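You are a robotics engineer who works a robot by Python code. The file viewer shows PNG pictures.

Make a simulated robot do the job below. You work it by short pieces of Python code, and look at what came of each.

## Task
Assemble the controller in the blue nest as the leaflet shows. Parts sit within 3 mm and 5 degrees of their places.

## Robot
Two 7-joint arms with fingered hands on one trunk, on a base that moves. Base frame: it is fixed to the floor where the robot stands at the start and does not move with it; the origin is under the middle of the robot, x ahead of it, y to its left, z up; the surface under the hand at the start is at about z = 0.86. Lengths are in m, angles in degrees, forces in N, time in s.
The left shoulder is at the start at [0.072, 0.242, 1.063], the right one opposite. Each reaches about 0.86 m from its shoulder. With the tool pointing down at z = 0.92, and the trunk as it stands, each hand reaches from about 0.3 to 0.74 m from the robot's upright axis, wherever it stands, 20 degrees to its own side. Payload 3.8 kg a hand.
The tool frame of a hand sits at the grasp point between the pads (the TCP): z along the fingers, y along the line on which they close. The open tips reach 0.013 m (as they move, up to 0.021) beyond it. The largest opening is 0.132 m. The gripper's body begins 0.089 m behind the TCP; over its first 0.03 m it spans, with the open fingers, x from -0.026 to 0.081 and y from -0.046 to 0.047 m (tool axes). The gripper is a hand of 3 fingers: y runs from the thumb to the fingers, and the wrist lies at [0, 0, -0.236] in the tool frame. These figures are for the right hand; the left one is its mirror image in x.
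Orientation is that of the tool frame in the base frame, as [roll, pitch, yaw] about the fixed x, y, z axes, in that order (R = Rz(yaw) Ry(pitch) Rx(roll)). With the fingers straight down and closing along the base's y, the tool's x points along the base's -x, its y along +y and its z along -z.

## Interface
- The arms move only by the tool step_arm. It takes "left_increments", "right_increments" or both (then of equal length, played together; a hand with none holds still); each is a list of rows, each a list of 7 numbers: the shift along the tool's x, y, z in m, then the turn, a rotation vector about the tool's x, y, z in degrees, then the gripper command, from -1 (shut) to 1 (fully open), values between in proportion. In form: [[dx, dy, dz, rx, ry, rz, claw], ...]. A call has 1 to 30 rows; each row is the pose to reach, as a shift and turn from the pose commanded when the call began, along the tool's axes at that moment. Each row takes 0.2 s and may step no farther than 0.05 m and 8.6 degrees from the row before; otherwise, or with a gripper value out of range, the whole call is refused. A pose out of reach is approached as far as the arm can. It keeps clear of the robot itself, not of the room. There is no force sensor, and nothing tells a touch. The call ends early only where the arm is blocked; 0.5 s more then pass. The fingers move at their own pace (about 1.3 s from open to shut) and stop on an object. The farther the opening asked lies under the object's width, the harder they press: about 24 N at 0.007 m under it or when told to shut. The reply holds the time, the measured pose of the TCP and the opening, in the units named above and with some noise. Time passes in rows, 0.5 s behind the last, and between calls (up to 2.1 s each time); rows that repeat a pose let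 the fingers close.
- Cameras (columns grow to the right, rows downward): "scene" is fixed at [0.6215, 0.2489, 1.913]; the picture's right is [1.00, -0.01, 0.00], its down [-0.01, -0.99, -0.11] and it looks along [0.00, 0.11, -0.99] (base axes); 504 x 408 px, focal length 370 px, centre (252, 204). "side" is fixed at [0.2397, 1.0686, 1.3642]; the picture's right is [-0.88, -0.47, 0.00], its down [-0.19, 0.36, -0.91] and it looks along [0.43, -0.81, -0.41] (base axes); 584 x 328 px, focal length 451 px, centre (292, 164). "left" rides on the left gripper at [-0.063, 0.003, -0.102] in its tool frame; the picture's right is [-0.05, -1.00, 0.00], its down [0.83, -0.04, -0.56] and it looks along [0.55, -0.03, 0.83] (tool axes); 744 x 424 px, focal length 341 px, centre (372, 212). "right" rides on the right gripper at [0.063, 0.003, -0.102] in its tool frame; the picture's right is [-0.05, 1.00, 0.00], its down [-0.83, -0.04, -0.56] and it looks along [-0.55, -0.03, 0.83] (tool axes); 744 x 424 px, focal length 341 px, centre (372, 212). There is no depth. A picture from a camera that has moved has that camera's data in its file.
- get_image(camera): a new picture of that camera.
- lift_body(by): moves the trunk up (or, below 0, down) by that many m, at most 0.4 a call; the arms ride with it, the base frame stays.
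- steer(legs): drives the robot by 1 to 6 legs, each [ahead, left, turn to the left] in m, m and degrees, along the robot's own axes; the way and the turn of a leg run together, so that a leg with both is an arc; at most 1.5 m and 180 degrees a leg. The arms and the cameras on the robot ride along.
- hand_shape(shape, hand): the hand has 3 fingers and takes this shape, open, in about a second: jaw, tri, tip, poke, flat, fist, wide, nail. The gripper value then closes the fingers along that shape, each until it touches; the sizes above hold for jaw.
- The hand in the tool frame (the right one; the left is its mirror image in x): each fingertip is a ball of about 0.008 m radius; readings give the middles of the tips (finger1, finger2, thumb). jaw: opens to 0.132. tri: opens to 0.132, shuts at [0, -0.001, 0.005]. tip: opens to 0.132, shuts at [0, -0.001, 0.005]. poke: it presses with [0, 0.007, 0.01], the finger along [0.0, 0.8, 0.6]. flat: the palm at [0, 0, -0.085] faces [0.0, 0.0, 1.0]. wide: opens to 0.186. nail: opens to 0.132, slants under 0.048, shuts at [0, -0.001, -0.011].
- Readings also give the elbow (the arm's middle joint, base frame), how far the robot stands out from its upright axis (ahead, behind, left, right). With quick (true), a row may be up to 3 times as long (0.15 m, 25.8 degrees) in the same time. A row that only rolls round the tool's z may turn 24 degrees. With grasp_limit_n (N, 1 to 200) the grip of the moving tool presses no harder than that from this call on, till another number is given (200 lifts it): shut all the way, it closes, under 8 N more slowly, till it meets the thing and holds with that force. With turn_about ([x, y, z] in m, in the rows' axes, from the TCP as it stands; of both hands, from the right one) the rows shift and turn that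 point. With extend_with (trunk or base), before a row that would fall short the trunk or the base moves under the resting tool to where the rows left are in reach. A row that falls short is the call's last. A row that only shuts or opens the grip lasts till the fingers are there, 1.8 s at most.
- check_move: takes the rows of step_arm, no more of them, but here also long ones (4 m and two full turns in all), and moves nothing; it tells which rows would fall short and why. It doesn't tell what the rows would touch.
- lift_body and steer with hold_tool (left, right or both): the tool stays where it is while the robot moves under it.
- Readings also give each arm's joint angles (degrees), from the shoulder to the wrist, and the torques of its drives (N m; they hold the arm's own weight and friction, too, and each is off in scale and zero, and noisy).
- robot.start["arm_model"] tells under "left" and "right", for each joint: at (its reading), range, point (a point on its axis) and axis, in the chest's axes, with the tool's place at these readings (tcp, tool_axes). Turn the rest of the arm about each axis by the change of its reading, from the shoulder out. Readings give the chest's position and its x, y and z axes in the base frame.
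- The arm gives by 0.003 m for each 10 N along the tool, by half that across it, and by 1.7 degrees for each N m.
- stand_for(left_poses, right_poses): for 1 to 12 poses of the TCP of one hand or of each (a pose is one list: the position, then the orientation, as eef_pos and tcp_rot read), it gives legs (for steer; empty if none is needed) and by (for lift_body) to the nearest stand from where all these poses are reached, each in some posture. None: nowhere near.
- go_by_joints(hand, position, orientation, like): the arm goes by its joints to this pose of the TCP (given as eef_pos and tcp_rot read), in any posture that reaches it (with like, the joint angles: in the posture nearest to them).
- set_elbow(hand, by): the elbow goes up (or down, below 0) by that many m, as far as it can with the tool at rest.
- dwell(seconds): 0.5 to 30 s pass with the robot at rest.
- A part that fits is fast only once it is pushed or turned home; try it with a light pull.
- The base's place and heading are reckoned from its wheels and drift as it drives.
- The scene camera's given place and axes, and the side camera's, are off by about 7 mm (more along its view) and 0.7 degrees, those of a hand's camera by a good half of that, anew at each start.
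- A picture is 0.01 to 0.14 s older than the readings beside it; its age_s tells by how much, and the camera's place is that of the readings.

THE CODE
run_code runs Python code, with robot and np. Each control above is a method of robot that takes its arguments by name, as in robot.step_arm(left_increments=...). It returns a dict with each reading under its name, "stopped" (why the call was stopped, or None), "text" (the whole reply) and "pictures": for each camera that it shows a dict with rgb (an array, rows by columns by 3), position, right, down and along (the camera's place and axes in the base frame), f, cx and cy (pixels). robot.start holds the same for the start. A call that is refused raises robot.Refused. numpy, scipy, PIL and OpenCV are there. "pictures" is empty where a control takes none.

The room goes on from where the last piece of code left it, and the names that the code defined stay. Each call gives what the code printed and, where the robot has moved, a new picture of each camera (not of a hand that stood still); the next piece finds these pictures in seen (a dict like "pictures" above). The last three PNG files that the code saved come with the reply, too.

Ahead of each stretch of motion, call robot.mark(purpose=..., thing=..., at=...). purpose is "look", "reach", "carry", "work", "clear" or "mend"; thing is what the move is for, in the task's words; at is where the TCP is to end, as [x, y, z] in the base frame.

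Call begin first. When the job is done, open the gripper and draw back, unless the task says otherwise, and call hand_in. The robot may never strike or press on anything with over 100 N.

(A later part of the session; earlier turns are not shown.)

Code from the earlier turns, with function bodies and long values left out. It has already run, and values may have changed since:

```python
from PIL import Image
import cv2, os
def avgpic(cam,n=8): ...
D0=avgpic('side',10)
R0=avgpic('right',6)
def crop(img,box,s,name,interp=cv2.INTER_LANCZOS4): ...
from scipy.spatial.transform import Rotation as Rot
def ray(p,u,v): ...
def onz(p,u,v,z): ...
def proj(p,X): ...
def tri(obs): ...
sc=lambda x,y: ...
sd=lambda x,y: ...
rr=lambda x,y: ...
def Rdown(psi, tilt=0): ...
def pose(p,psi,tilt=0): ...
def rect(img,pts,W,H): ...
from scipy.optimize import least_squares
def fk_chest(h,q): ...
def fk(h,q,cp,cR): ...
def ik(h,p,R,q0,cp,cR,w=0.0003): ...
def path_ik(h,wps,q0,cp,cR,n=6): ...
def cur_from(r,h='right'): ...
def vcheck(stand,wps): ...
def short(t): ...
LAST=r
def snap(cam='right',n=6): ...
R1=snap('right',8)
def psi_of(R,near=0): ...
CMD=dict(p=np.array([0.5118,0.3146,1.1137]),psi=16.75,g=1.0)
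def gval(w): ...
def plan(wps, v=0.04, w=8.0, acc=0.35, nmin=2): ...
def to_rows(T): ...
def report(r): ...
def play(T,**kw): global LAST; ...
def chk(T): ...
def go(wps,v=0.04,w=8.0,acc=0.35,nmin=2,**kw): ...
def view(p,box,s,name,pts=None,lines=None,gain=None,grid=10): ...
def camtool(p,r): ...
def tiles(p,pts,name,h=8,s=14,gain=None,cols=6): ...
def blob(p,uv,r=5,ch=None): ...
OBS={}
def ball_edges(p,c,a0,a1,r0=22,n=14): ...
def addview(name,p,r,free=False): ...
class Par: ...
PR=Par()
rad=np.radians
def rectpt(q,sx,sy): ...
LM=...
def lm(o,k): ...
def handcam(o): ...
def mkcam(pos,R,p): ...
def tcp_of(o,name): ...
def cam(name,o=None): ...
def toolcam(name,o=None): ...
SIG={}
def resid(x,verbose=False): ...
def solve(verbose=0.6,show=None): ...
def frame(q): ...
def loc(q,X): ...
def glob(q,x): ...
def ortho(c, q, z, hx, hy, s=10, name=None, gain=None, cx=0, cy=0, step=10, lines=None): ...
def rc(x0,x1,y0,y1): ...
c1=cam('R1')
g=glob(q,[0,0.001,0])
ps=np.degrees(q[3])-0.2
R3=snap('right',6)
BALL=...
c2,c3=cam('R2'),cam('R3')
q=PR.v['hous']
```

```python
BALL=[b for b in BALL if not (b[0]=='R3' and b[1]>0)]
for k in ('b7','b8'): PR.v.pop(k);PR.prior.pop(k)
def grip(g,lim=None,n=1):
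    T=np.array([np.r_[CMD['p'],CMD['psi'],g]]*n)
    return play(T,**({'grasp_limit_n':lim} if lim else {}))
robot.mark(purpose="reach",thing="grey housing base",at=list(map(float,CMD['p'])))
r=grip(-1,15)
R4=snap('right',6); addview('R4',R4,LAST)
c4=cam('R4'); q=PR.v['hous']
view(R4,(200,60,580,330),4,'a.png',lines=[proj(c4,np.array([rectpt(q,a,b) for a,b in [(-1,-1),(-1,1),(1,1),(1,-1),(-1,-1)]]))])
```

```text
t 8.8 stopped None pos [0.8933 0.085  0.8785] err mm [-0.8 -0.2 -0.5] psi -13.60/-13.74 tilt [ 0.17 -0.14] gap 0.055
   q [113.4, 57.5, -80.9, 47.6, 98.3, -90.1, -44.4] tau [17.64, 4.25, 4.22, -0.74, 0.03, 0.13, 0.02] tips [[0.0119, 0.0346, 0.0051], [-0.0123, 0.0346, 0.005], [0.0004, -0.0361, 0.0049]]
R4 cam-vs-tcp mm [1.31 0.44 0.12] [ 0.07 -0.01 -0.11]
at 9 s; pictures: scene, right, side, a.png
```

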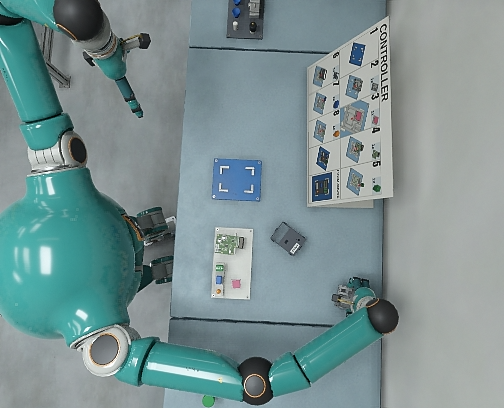

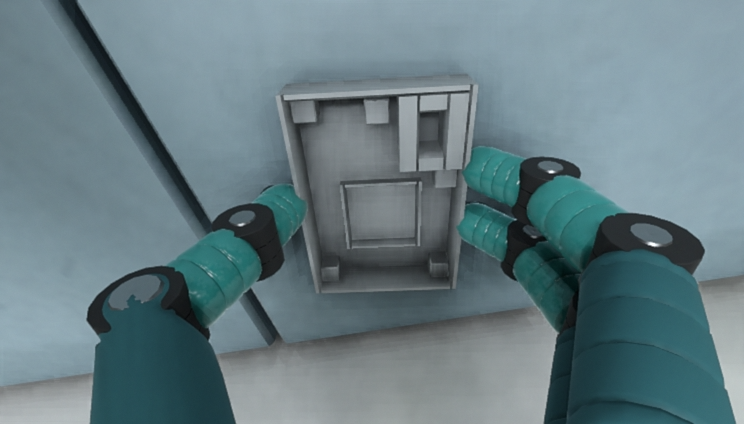

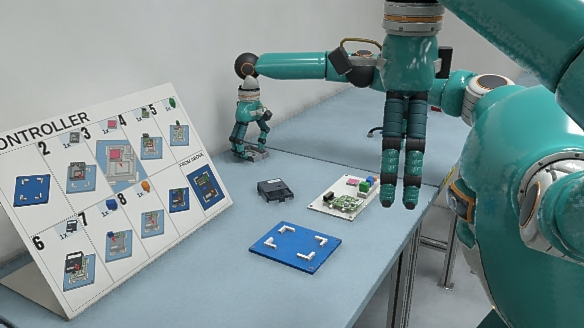

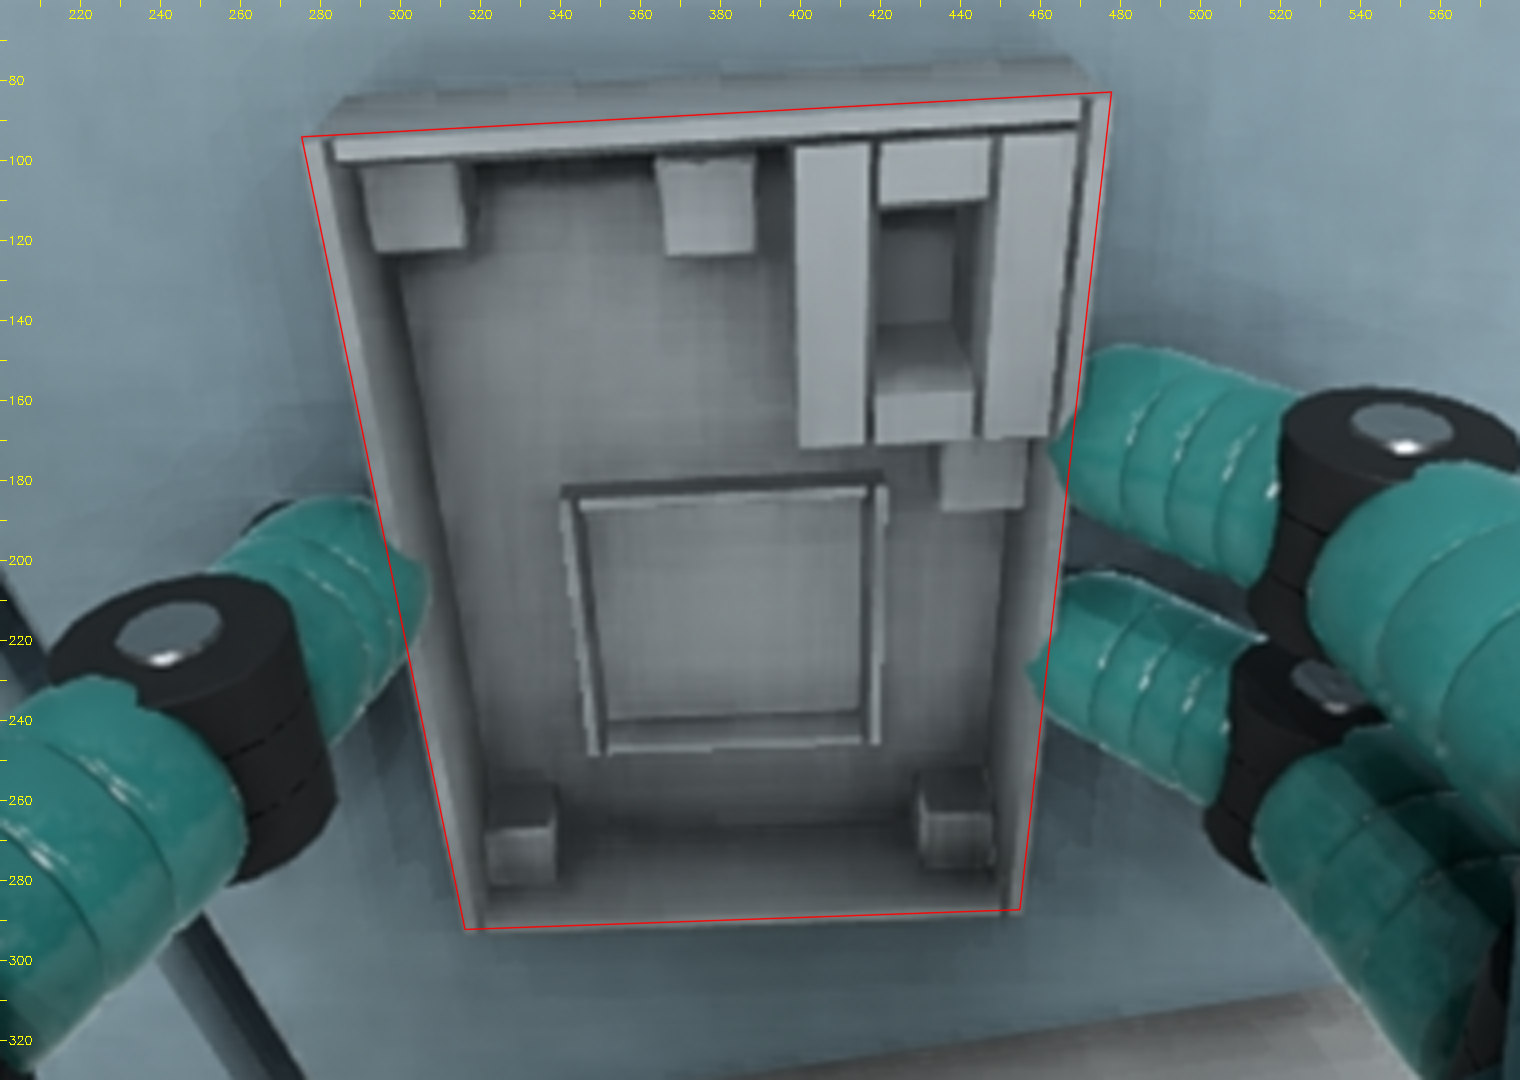

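```python
qn=PR.v['nest']; psn=np.degrees(qn[3])+180
tgt=glob(qn,[0,-0.001,0]); tgt[2]=0.912
robot.mark(purpose="carry",thing="grey housing base",at=[float(tgt[0]),float(tgt[1]),0.885])
p0=CMD['p'].copy()
r=go([(p0+[-0.004,0.002,0.035],CMD['psi']+4,None),([0.73,0.25,0.95],82,None),(tgt+[0.01,-0.01,0.018],psn-8,None),(tgt,psn,None)],v=0.04,w=8.4,acc=0.35)
if r:
    R5=snap('right',6); addview('R5',R5,LAST); c5=cam('R5')
    view(R5,(190,10,570,330),4,'a.png',pts=[proj(c5,lm(PR.v,k)) for k in ('n1','n2','n3','n4')])
```

```text
26 rows
t 14.4 stopped None pos [0.5725 0.4231 0.9127] err mm [-1.1 -1.8  0.7] psi 176.90/176.74 tilt [0.12 0.39] gap 0.0544
   q [121.6, 27.1, -71.6, 85.7, 95.9, -94.1, -164.6] tau [16.31, 4.11, 5.98, 0.04, -0.06, 0.2, 0.08] tips [[0.0119, 0.0346, 0.0051], [-0.0123, 0.0346, 0.005], [0.0004, -0.0361, 0.0049]]
R5 cam-vs-tcp mm [-0.63  0.91  1.45] [-0.28  0.06 -0.08]
at 14 s; pictures: scene, right, side, a.png
```

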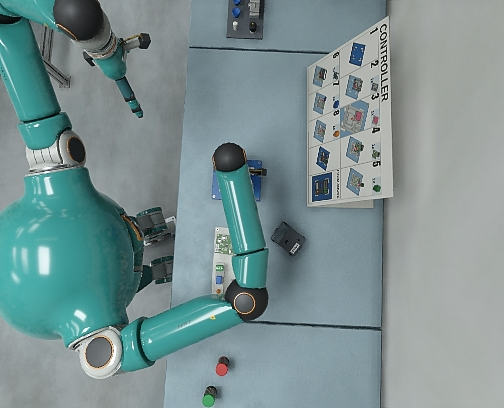

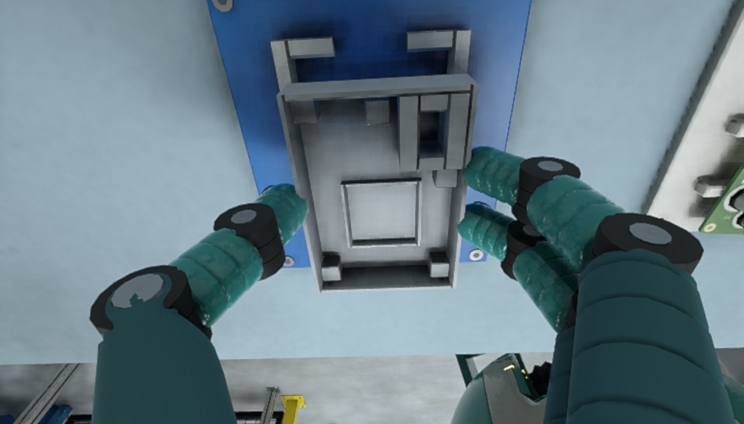

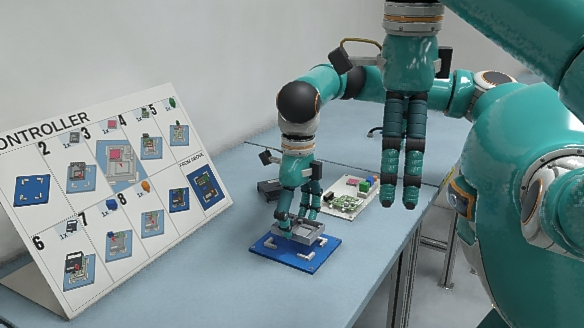

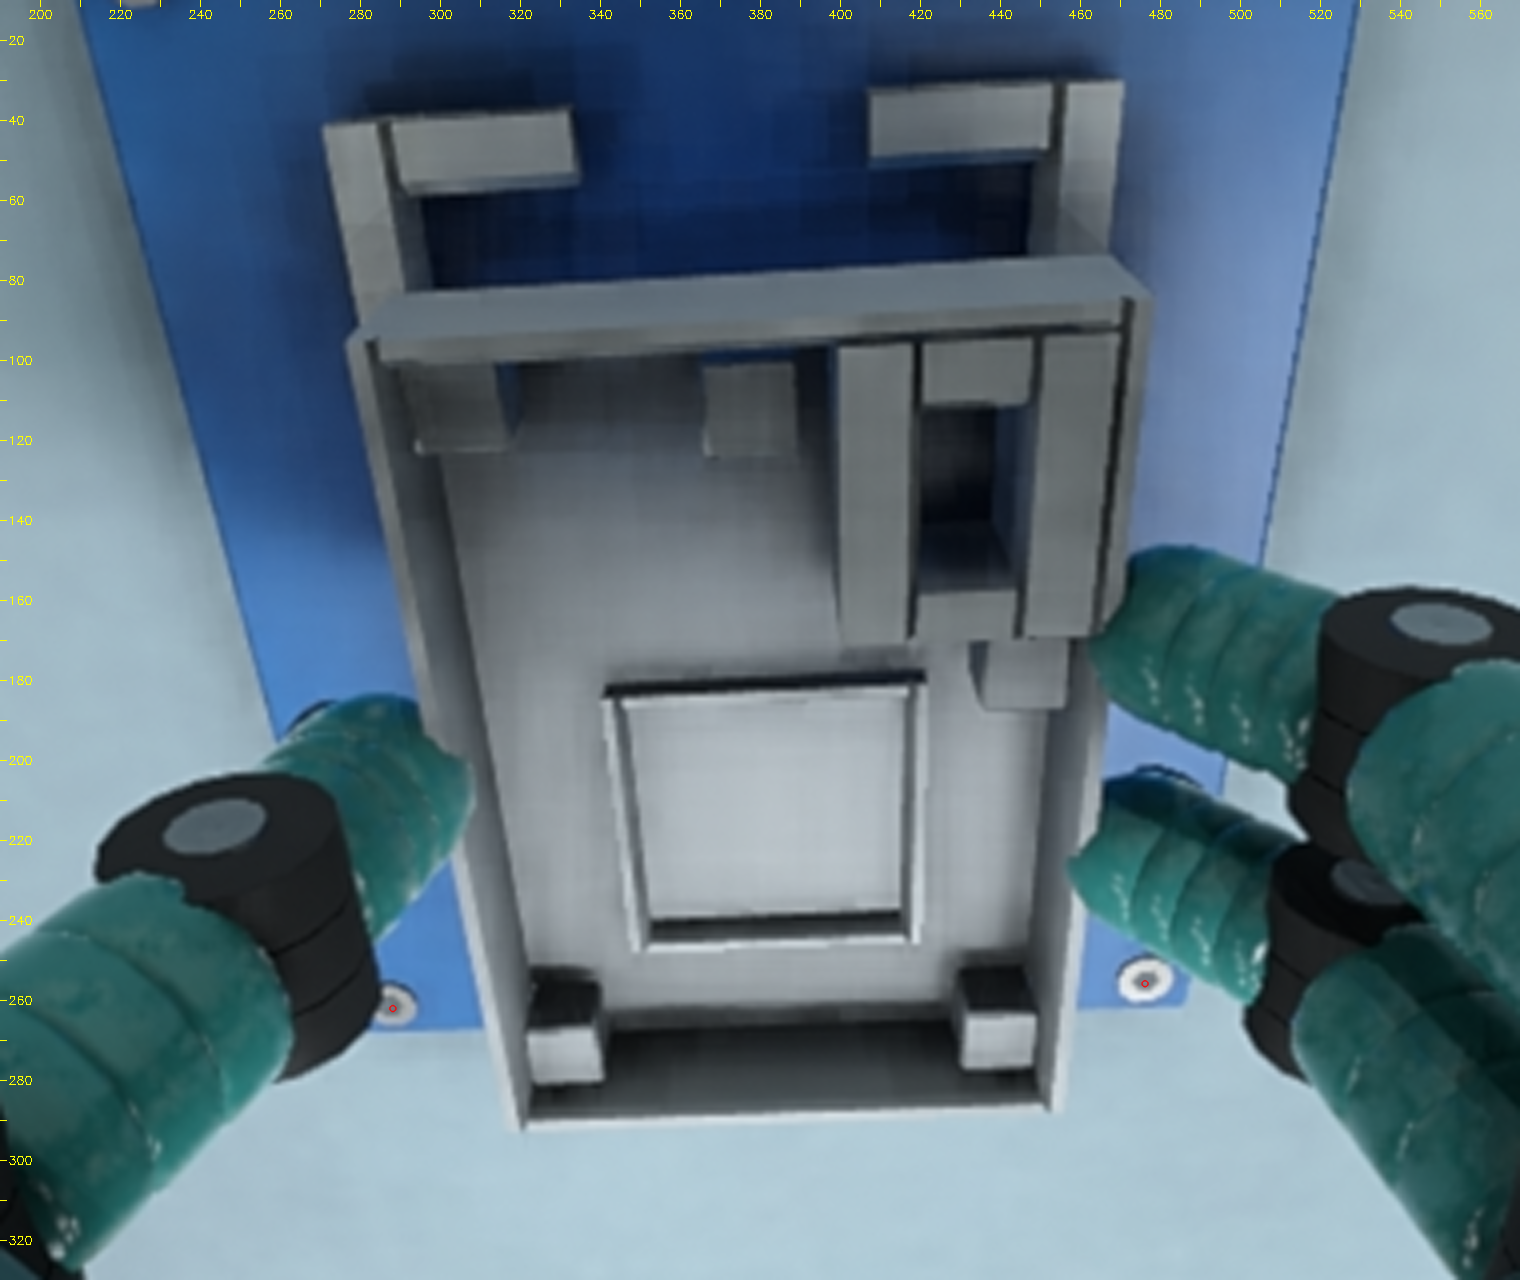

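```python
PR.add('guide',[0.8765,0.0495,0.0375])
def lm(o,k):
    if k in LM: return rectpt(o[LM[k][0]],*LM[k][1:])
    if k in ('g1','g2','g3','g4'):
        q=o['nest'].copy(); q[2],q[4],q[5]=o['guide']; return rectpt(q,*LM['n'+k[1]][1:])
    return o[k]
OBS['R5']={'n1':(288.2,261.2),'n4':(476.1,254.8),'n2':(222.3,1.5),'g2':(270.6,41.3),'g3':(470.7,30.1)}
OBS['R1'].update(g4=(448.8,101.2),g1=(516.6,123.2),g2=(473.6,202.3),g3=(414,185.6))
for k in ('g1','g2','g3','g4'): SIG[('R1',k)]=0.5
a=tiles(R5,OBS['R5'],None,h=10,s=11);b=tiles(R1,{k:OBS['R1'][k] for k in ('g1','g2','g3','g4')},None,h=10,s=11)
H5={'hA':(276.2,95.8),'hB':(478,84.5),'hC':(455.6,287.8),'hD':(316.8,292.6)}
c=tiles(R5,H5,None,h=10,s=11)
Image.fromarray(np.vstack([a,b,c])).save('a.png')
SIG[('R5','n2')]=1.0
solve(show=['X','nest','guide','hous','tray','dR5','dR1'])
def fit_pose(c,model,uv,x0,tilt_sig=None):
    model=np.array(model);uv=np.array(uv);x0=np.array(x0,float)
    def f(x):
        e=(proj(c,Rot.from_rotvec(x[3:]).apply(model)+x[:3])-uv).ravel()/0.4
        return e if tilt_sig is None else np.r_[e,(x[3:5]-x0[3:5])/rad(tilt_sig)]
    s=least_squares(f,x0,x_scale=1e-3); return s.x,np.round(s.fun[:uv.size]*0.4,1)
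hx,hy=PR.v['hous'][4:]
HM=[[-hx,-hy,0],[-hx,hy,0],[hx,hy,0],[hx,-hy,0]]
c5=cam('R5')
Mh=(Rot.from_euler('z',180,degrees=True)).apply(HM)
x,e=fit_pose(c5,Mh,[H5[k] for k in ('hA','hB','hC','hD')],np.r_[CMD['p'],0,0,qn[3]])
print('held housing',x[:3],np.degrees(x[3:]),e,'in nest frame',loc(PR.v['nest'],x[:3])*1000,np.degrees(x[5]-PR.v['nest'][3]))
print('tcp',tcp_of(PR.v,'R5')[0],CMD)
```

```text
R5 n2 [1.16 0.23]
ball R2 0 [-0.8  -0.53 -0.06] 0.1
ball R2 1 [-0.07 -0.63  0.22] 0.12
ball R2 2 [0.35 0.7  0.41] 0.33
ball R1 0 [-0.14 -0.12  0.03] 0.09
ball R1 1 [ 0.42  0.58 -0.07] 0.13
ball R1 2 [ 0.3  -0.09 -0.08] 0.3
ball R3 0 [-0.6   0.57 -0.35] 0.14
cost 84.25916467302409 189
X [ 3.23 -3.34 -2.18  5.22 -3.19 -0.48] +- [0.38 0.37 0.47 1.85 1.79 1.86]
nest [574.04 426.1  870.58 -55.54  63.27  53.25] +- [0.38 0.38 0.74 2.11 0.18 0.16]
tray [560.16 185.89 868.64 -56.86  47.99  93.12] +- [0.45 0.46 0.91 2.24 0.18 0.24]
hous [ 894.42   84.15  878.23 -236.14   42.17   29.98] +- [0.56 0.38 0.98 2.76 0.26 0.2 ]
dR1 [ 0.04 -0.01 -0.05 -0.07  0.08 -0.65] +- [0.38 0.37 0.35 1.51 1.55 1.38]
guide [874.98  49.76  37.46] +- [0.94 0.21 0.22]
dR5 [-0.09 -0.09  0.02  0.21  0.21 -0.88] +- [0.37 0.37 0.36 1.6  1.69 1.49]
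held housing [0.571  0.4243 0.913 ] [ 0.0686 -0.3655 -2.9752] [-0.  -0.   0.  -0.1 -0.3  0.1  0.2  0. ] in nest frame [-2.8927 -1.9941 42.3956] 0.20715407728335294
tcp [0.5721 0.4235 0.9134] {'p': array([0.5736, 0.4249, 0.912 ]), 'psi': 176.74236953412057, 'g': -1.0}
at 14 s; pictures: a.png
```

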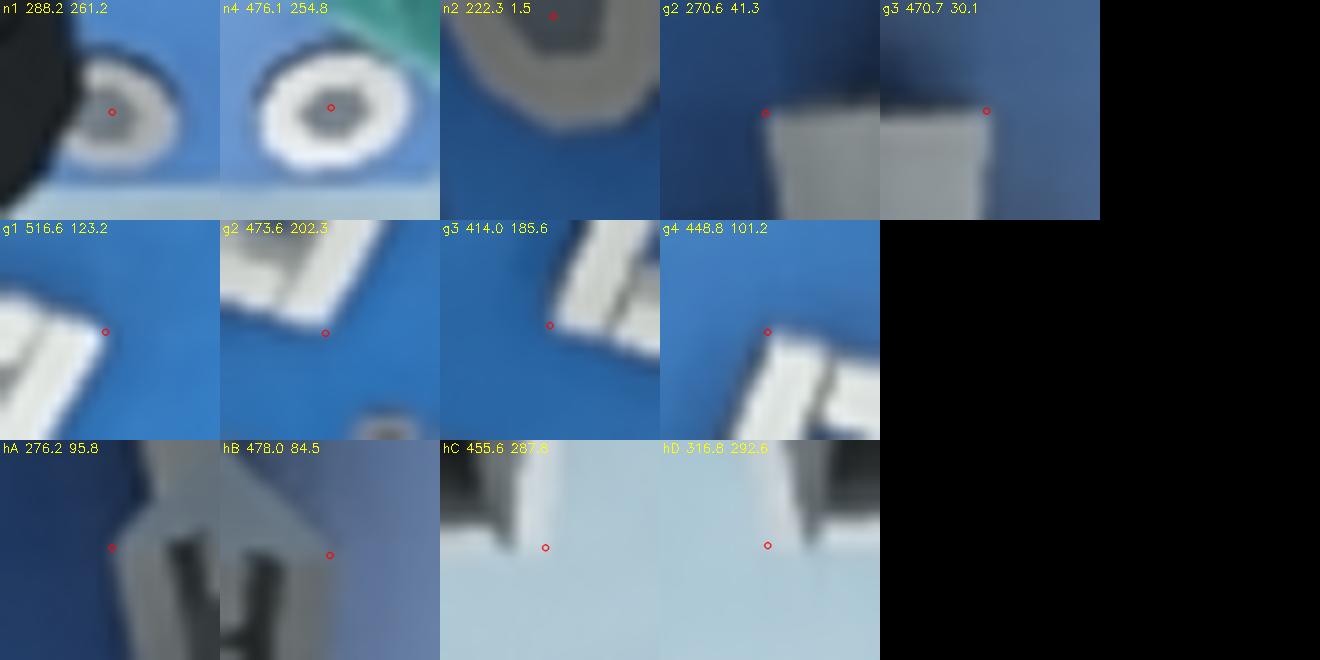

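```python
OBS['R5'].update(n2=(223.1,1.2),n1=(287.9,261.6),n4=(476.3,255.2))
qn=PR.v['nest']
tgt=CMD['p']+Rot.from_euler('z',qn[3]).apply([0.0024,0.0015,0])+[0,0,-0.0215]
r=go([(tgt,CMD['psi']-0.15,None)],v=0.012,acc=0.4)
R6=snap('right',6); addview('R6',R6,LAST); c6=cam('R6')
view(R6,(190,10,570,330),4,'a.png',pts=[proj(c6,lm(PR.v,k)) for k in ('n1','n2','n3','n4','g2','g3')]+list(H5.values()))
```

```text
4 rows
t 15.6 stopped None pos [0.5774 0.4267 0.8902] err mm [ 1.3  0.4 -0.3] psi 176.70/176.59 tilt [-0.01 -0.2 ] gap 0.0544
   q [119.8, 25.9, -72.8, 84.3, 94.1, -92.9, -165.5] tau [16.42, 3.05, 5.77, -0.37, -0.1, 0.23, -0.01] tips [[0.0125, 0.0353, 0.0053], [-0.012, 0.0353, 0.0049], [0.0004, -0.0361, 0.0049]]
R6 cam-vs-tcp mm [-1.31  1.52  0.43] [-0.02  0.03  0.03]
at 16 s; pictures: scene, right, side, a.png
```

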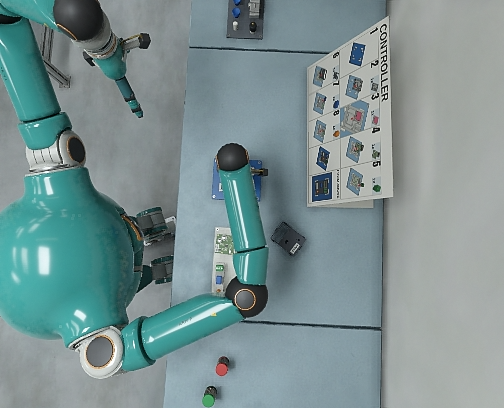

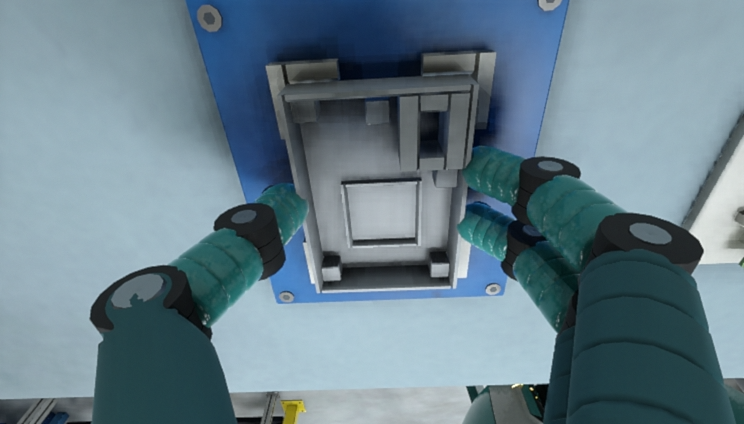

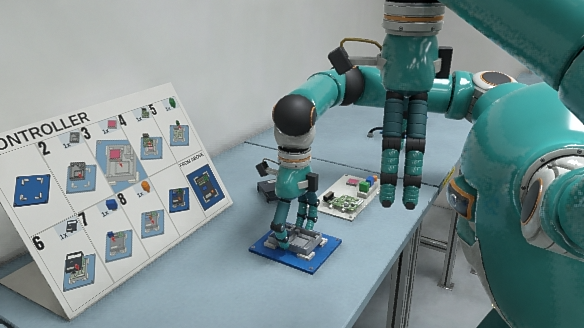

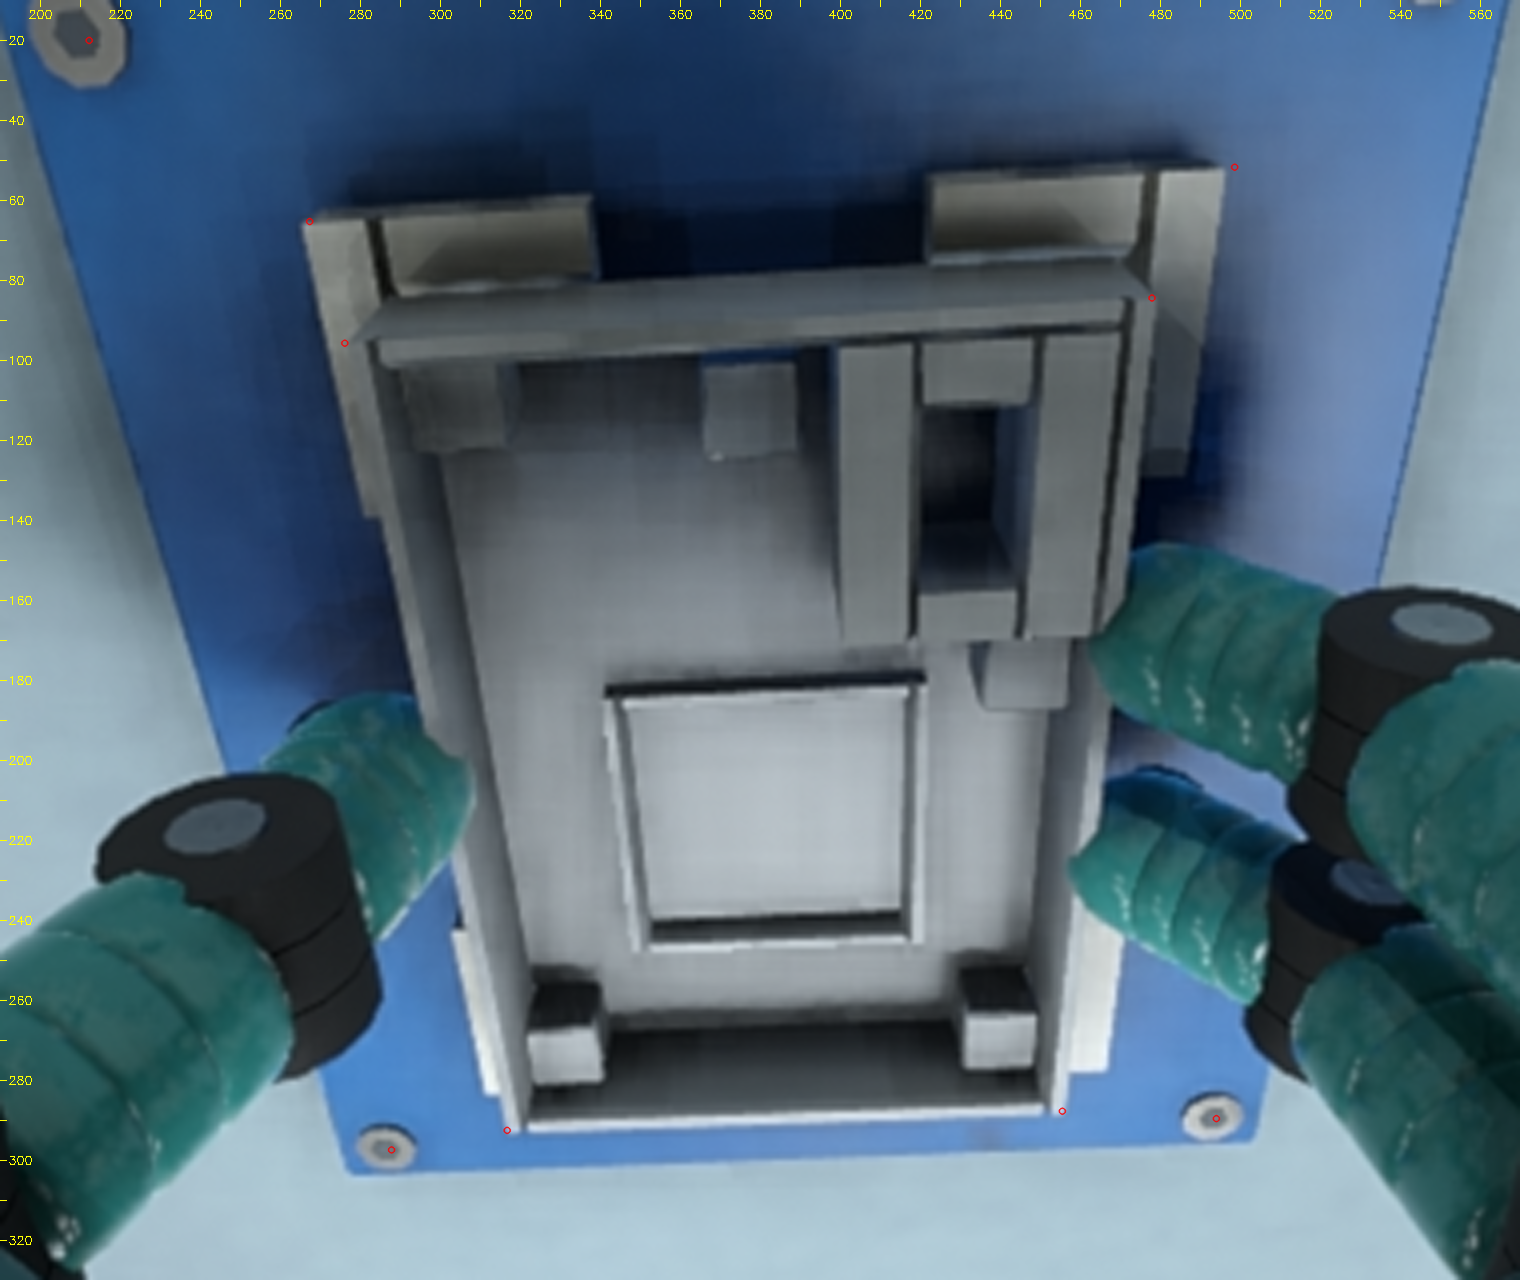

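```python
OBS['R6']={'n1':(286.5,297.1),'n4':(493.1,289.4),'n2':(209.2,18.3),'n3':(550.0,1.5),'g2':(265.4,65.4),'g3':(496.3,52.0),'g1':(311.3,283.8),'g4':(466.8,278)}
SIG[('R6','n3')]=1.0
tiles(R6,OBS['R6'],'a.png',h=14,s=10,cols=4)
for k in PR.prior:
    if k.startswith('dR') and k!='dR0': PR.prior[k][1][:3]=0.0005
solve(show=['X','nest','guide','dR5','dR6'])
def held(name,model,uv,x0=None):
    c=cam(name); qn=PR.v['nest']
    x,e=fit_pose(c,model,uv,np.r_[CMD['p'],0,0,qn[3]] if x0 is None else x0)
    print('held',x[:3],'rot',np.degrees(x[3:]),e,'in nest frame',loc(qn,x[:3])*1000,'dyaw',np.degrees(x[5]-qn[3]))
    return x
x=held('R6',Mh,[H5[k] for k in ('hA','hB','hC','hD')])
print('tcp',tcp_of(PR.v,'R6')[0],CMD)
```

```text
R1 g4 [0.67 0.69]
R6 n3 [ 0.84 -4.44]
ball R2 0 [-0.85 -0.5  -0.08] 0.1
ball R2 1 [-0.08 -0.61  0.21] 0.12
ball R2 2 [0.32 0.84 0.44] 0.32
ball R1 0 [-0.2  -0.12  0.01] 0.09
ball R1 1 [ 0.4   0.57 -0.08] 0.13
ball R1 2 [ 0.26  0.05 -0.02] 0.3
ball R3 0 [-0.64  0.61 -0.38] 0.14
cost 108.52960264469706 205
X [ 3.06 -3.19 -2.09  5.76 -3.58 -0.3 ] +- [0.35 0.35 0.47 1.59 1.68 1.8 ]
nest [574.26 426.33 870.56 -55.96  63.35  53.28] +- [0.34 0.35 0.65 2.06 0.17 0.15]
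guide [875.45  49.52  37.28] +- [0.65 0.15 0.12]
dR5 [-0.1   0.24 -0.2   0.32 -0.97 -0.76] +- [0.31 0.33 0.32 1.59 1.64 1.28]
dR6 [-0.08 -0.36  0.01  0.27  0.3  -0.07] +- [0.3  0.33 0.31 1.5  1.45 1.24]
held [0.5755 0.4278 0.8898] rot [-0.385  -0.2852 -3.0968] [-0.  -0.   0.  -0.1 -0.3  0.1  0.2  0. ] in nest frame [ 1.1532  1.5432 19.2631] dyaw 0.10938772591802697
tcp [0.5767 0.4271 0.8904] {'p': array([0.5761, 0.4263, 0.8905]), 'psi': 176.59236953412056, 'g': -1.0}
at 16 s; pictures: a.png
```

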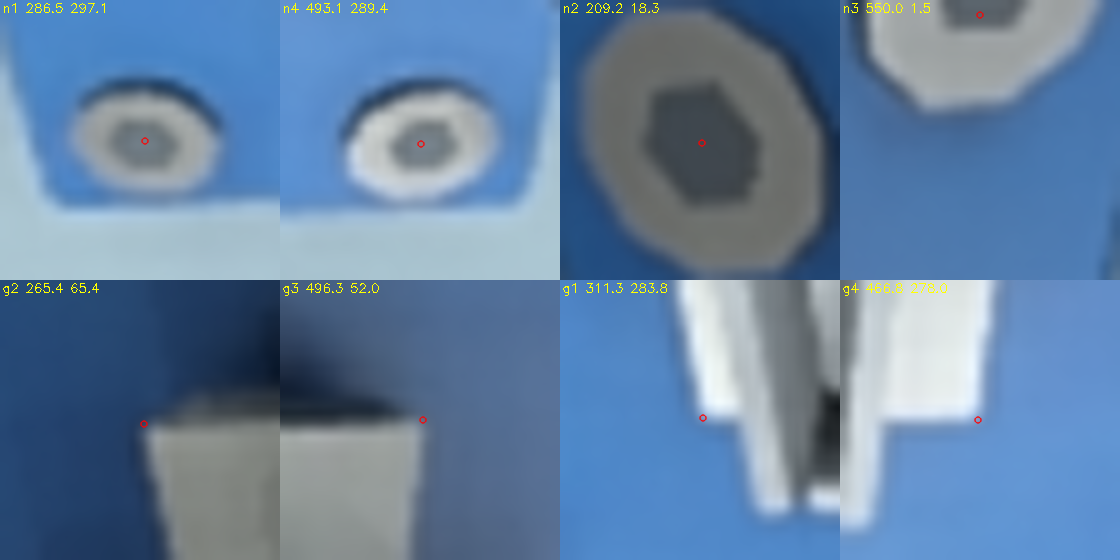

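```python
OBS['R6'].pop('n3')
qn=PR.v['nest']
d=Rot.from_euler('z',qn[3]).apply([-0.0012,-0.0015,0]); p0=CMD['p'].copy()
T=np.array([np.r_[p0+d*a+[0,0,b],CMD['psi'],-1] for a,b in [(1,0),(1,-0.002),(1,-0.0045),(1,-0.0064)]])
r=play(T)
R7=snap('right',6); addview('R7',R7,LAST); c7=cam('R7')
view(R7,(190,0,570,330),4,'a.png',pts=[proj(c7,lm(PR.v,k)) for k in ('n1','n2','n3','n4','g1','g2','g3','g4')]+list(H5.values()))
```

```text
t 16.5 stopped None pos [0.5765 0.4245 0.8859] err mm [ 1.7 -0.3  1.8] psi 176.70/176.59 tilt [ 0.09 -0.11] gap 0.0546
   q [119.2, 26.2, -72.9, 85.3, 93.6, -92.5, -164.9] tau [14.65, 2.7, 4.46, -0.28, -0.09, 0.15, -0.01] tips [[0.0122, 0.0341, 0.0048], [-0.0118, 0.035, 0.0052], [0.0004, -0.0361, 0.0049]]
R7 cam-vs-tcp mm [-2.26  0.5   1.19] [-0.07  0.01 -0.15]
at 17 s; pictures: scene, right, side, a.png
```

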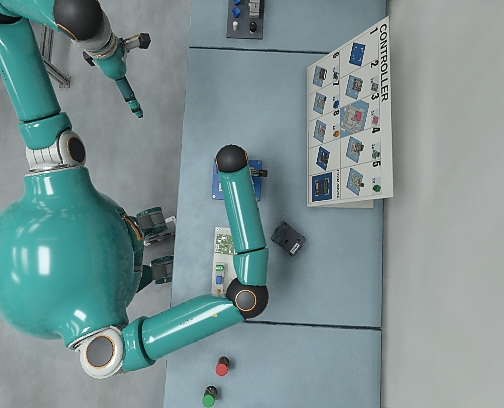

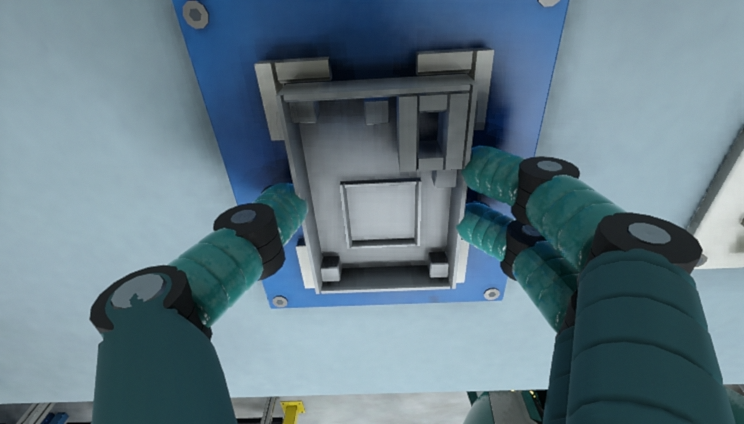

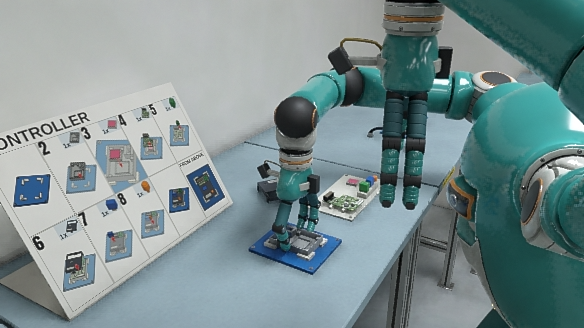

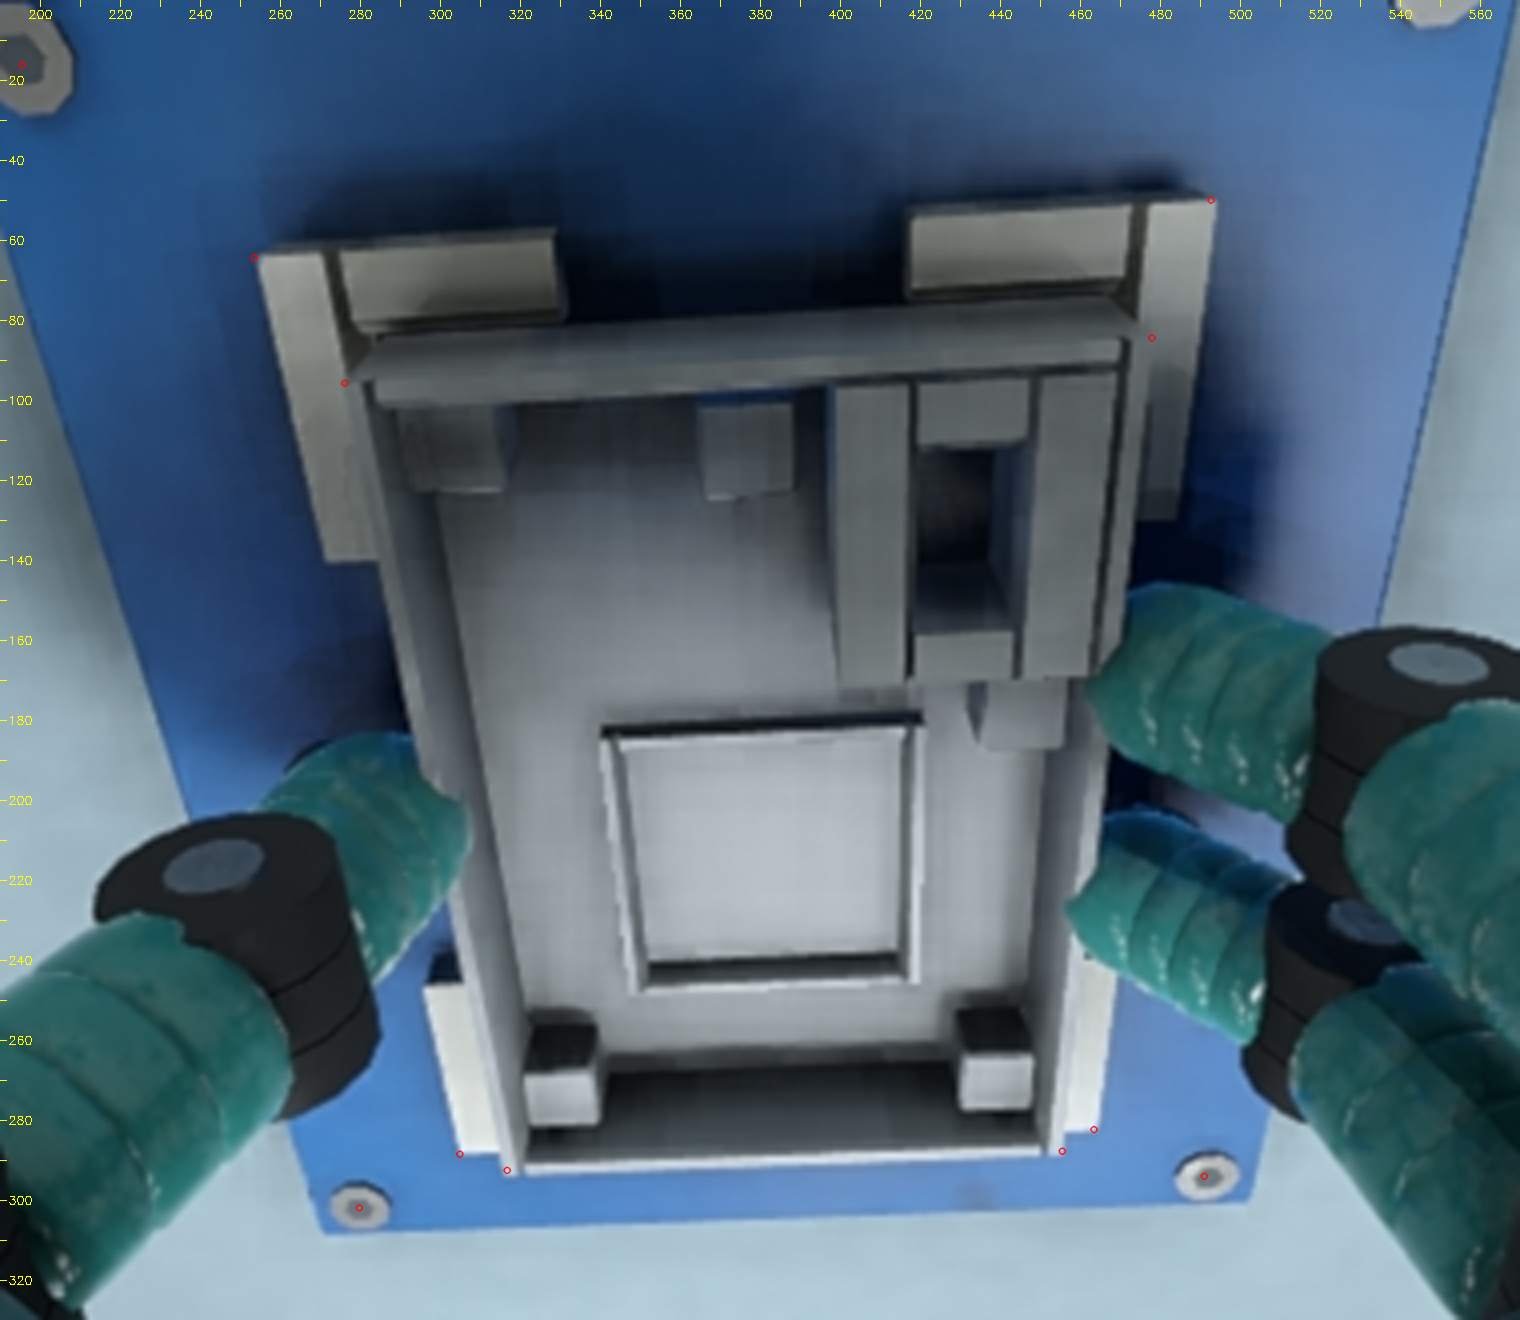

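```python
OBS['R7']={'n1':(279.9,302.3),'n4':(491.7,294.4),'n2':(195.2,14.7),'g2':(254.2,63.6),'g3':(494.2,49.7),'g1':(305.3,288.2),'g4':(464.6,282.7)}
H7={'hA':(275.3,95.8),'hB':(477.3,84.4),'hC':(455.2,288.3),'hD':(316.2,293.5)}
tiles(R7,{**OBS['R7'],**H7},'a.png',h=14,s=10,cols=4)
solve(show=['X','nest','guide','hous','dR7'])
x=held('R7',Mh,[H7[k] for k in ('hA','hB','hC','hD')])
print('tcp',tcp_of(PR.v,'R7')[0],CMD)
D7=snap('side',6)
view(D7,(240,190,350,280),12,'b.png')
```

```text
R1 g4 [0.67 0.77]
R5 n2 [-0.36 -0.9 ]
ball R2 0 [-0.86 -0.5  -0.08] 0.1
ball R2 1 [-0.09 -0.62  0.2 ] 0.12
ball R2 2 [0.32 0.85 0.44] 0.32
ball R1 0 [-0.21 -0.14  0.01] 0.09
ball R1 1 [ 0.38  0.55 -0.08] 0.13
ball R1 2 [ 0.25  0.06 -0.02] 0.3
ball R3 0 [-0.65  0.6  -0.38] 0.14
cost 103.43172057900232 217
X [ 3.09 -3.15 -2.03  5.23 -3.82 -0.29] +- [0.33 0.33 0.46 1.4  1.57 1.75]
nest [574.41 426.2  870.85 -56.27  63.33  53.24] +- [0.31 0.31 0.6  2.01 0.17 0.14]
hous [ 894.5    84.27  878.27 -236.6    42.12   29.94] +- [0.6  0.42 0.97 2.74 0.26 0.19]
guide [875.71  49.43  37.22] +- [0.6  0.14 0.11]
dR7 [-0.15  0.16 -0.25  0.17  0.27  0.75] +- [0.24 0.26 0.26 1.47 1.37 1.12]
held [0.5741 0.4258 0.8859] rot [-0.0866 -0.1478 -3.1561] [-0.   0.   0.  -0.1 -0.2  0.1  0.2  0. ] in nest frame [-0.3025 -0.391  15.034 ] dyaw 0.06819803362427121
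tcp [0.5752 0.4249 0.8862] {'p': array([0.5748, 0.4248, 0.8841]), 'psi': 176.59236953412056, 'g': -1.0}
at 17 s; pictures: a.png, b.png
```

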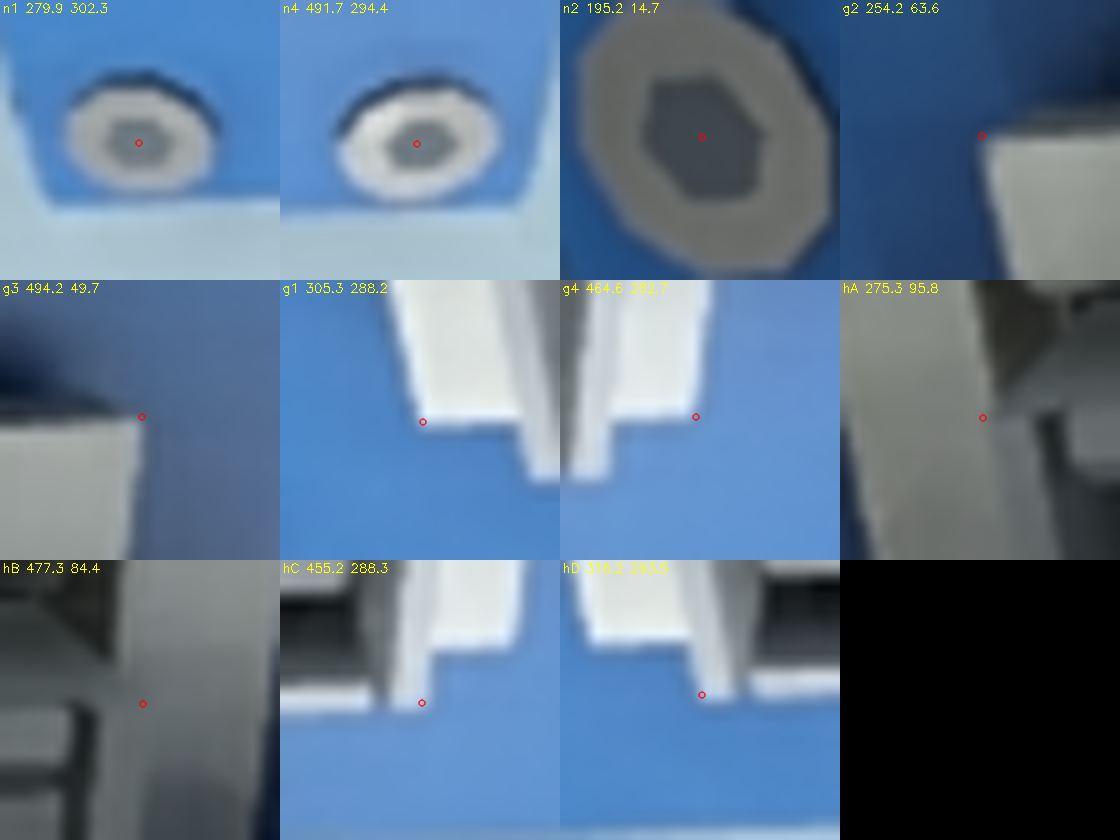

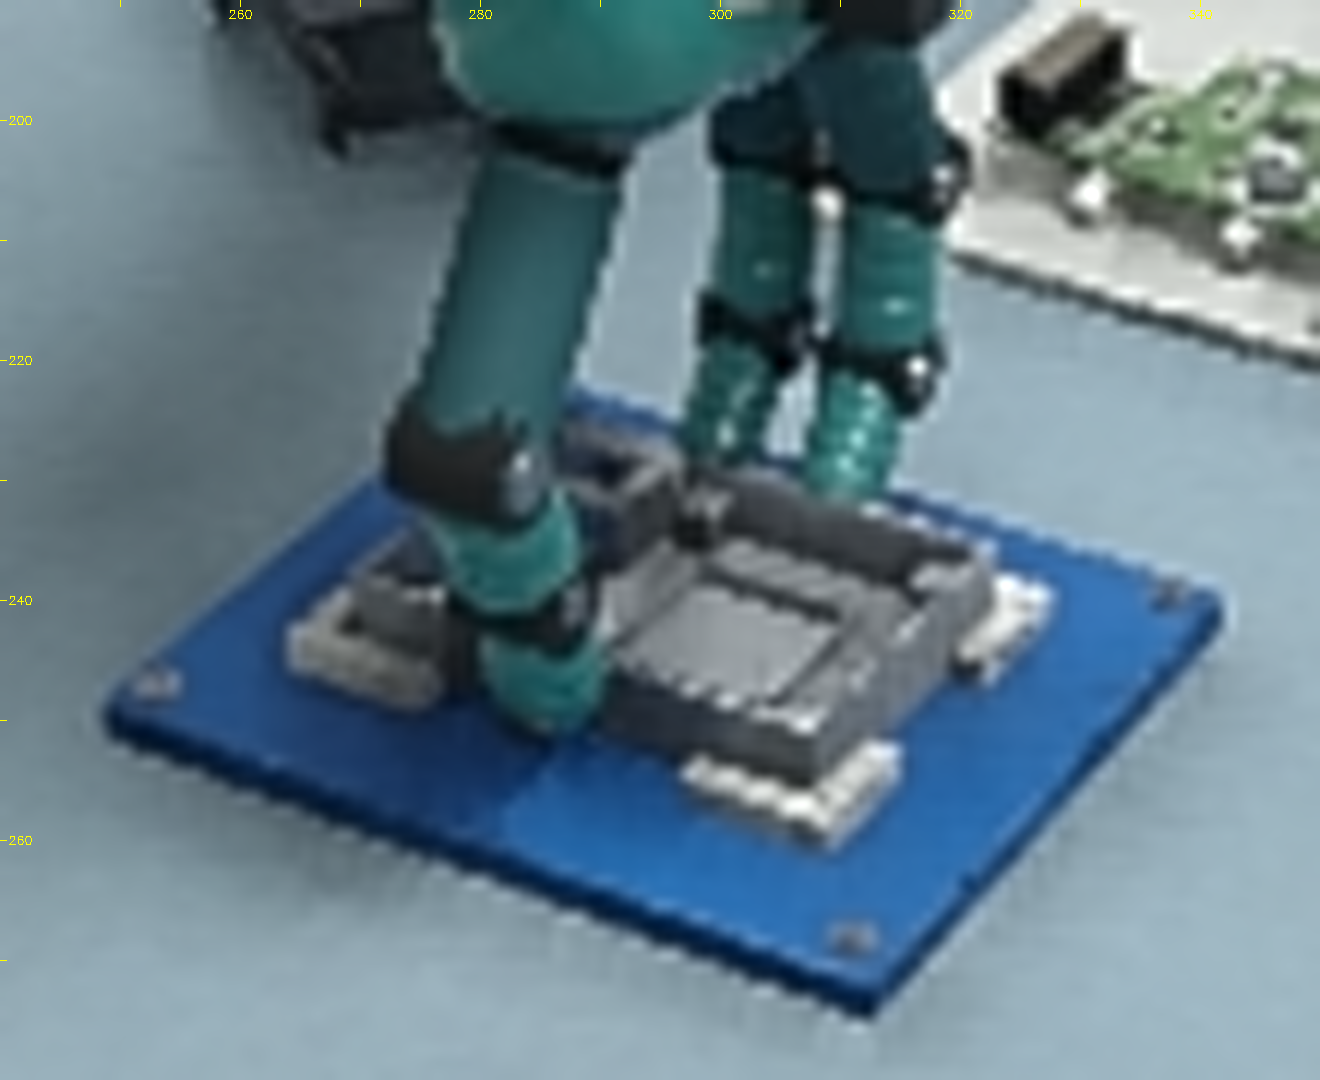

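```python
qt=PR.v['tray']
view(R1,(125,10,250,110),11,'a.png')
view(R0,(455,180,560,250),13,'b.png')
view(D0,(305,165,390,225),16,'c.png')
```

```text
at 17 s; pictures: a.png, b.png, c.png
```

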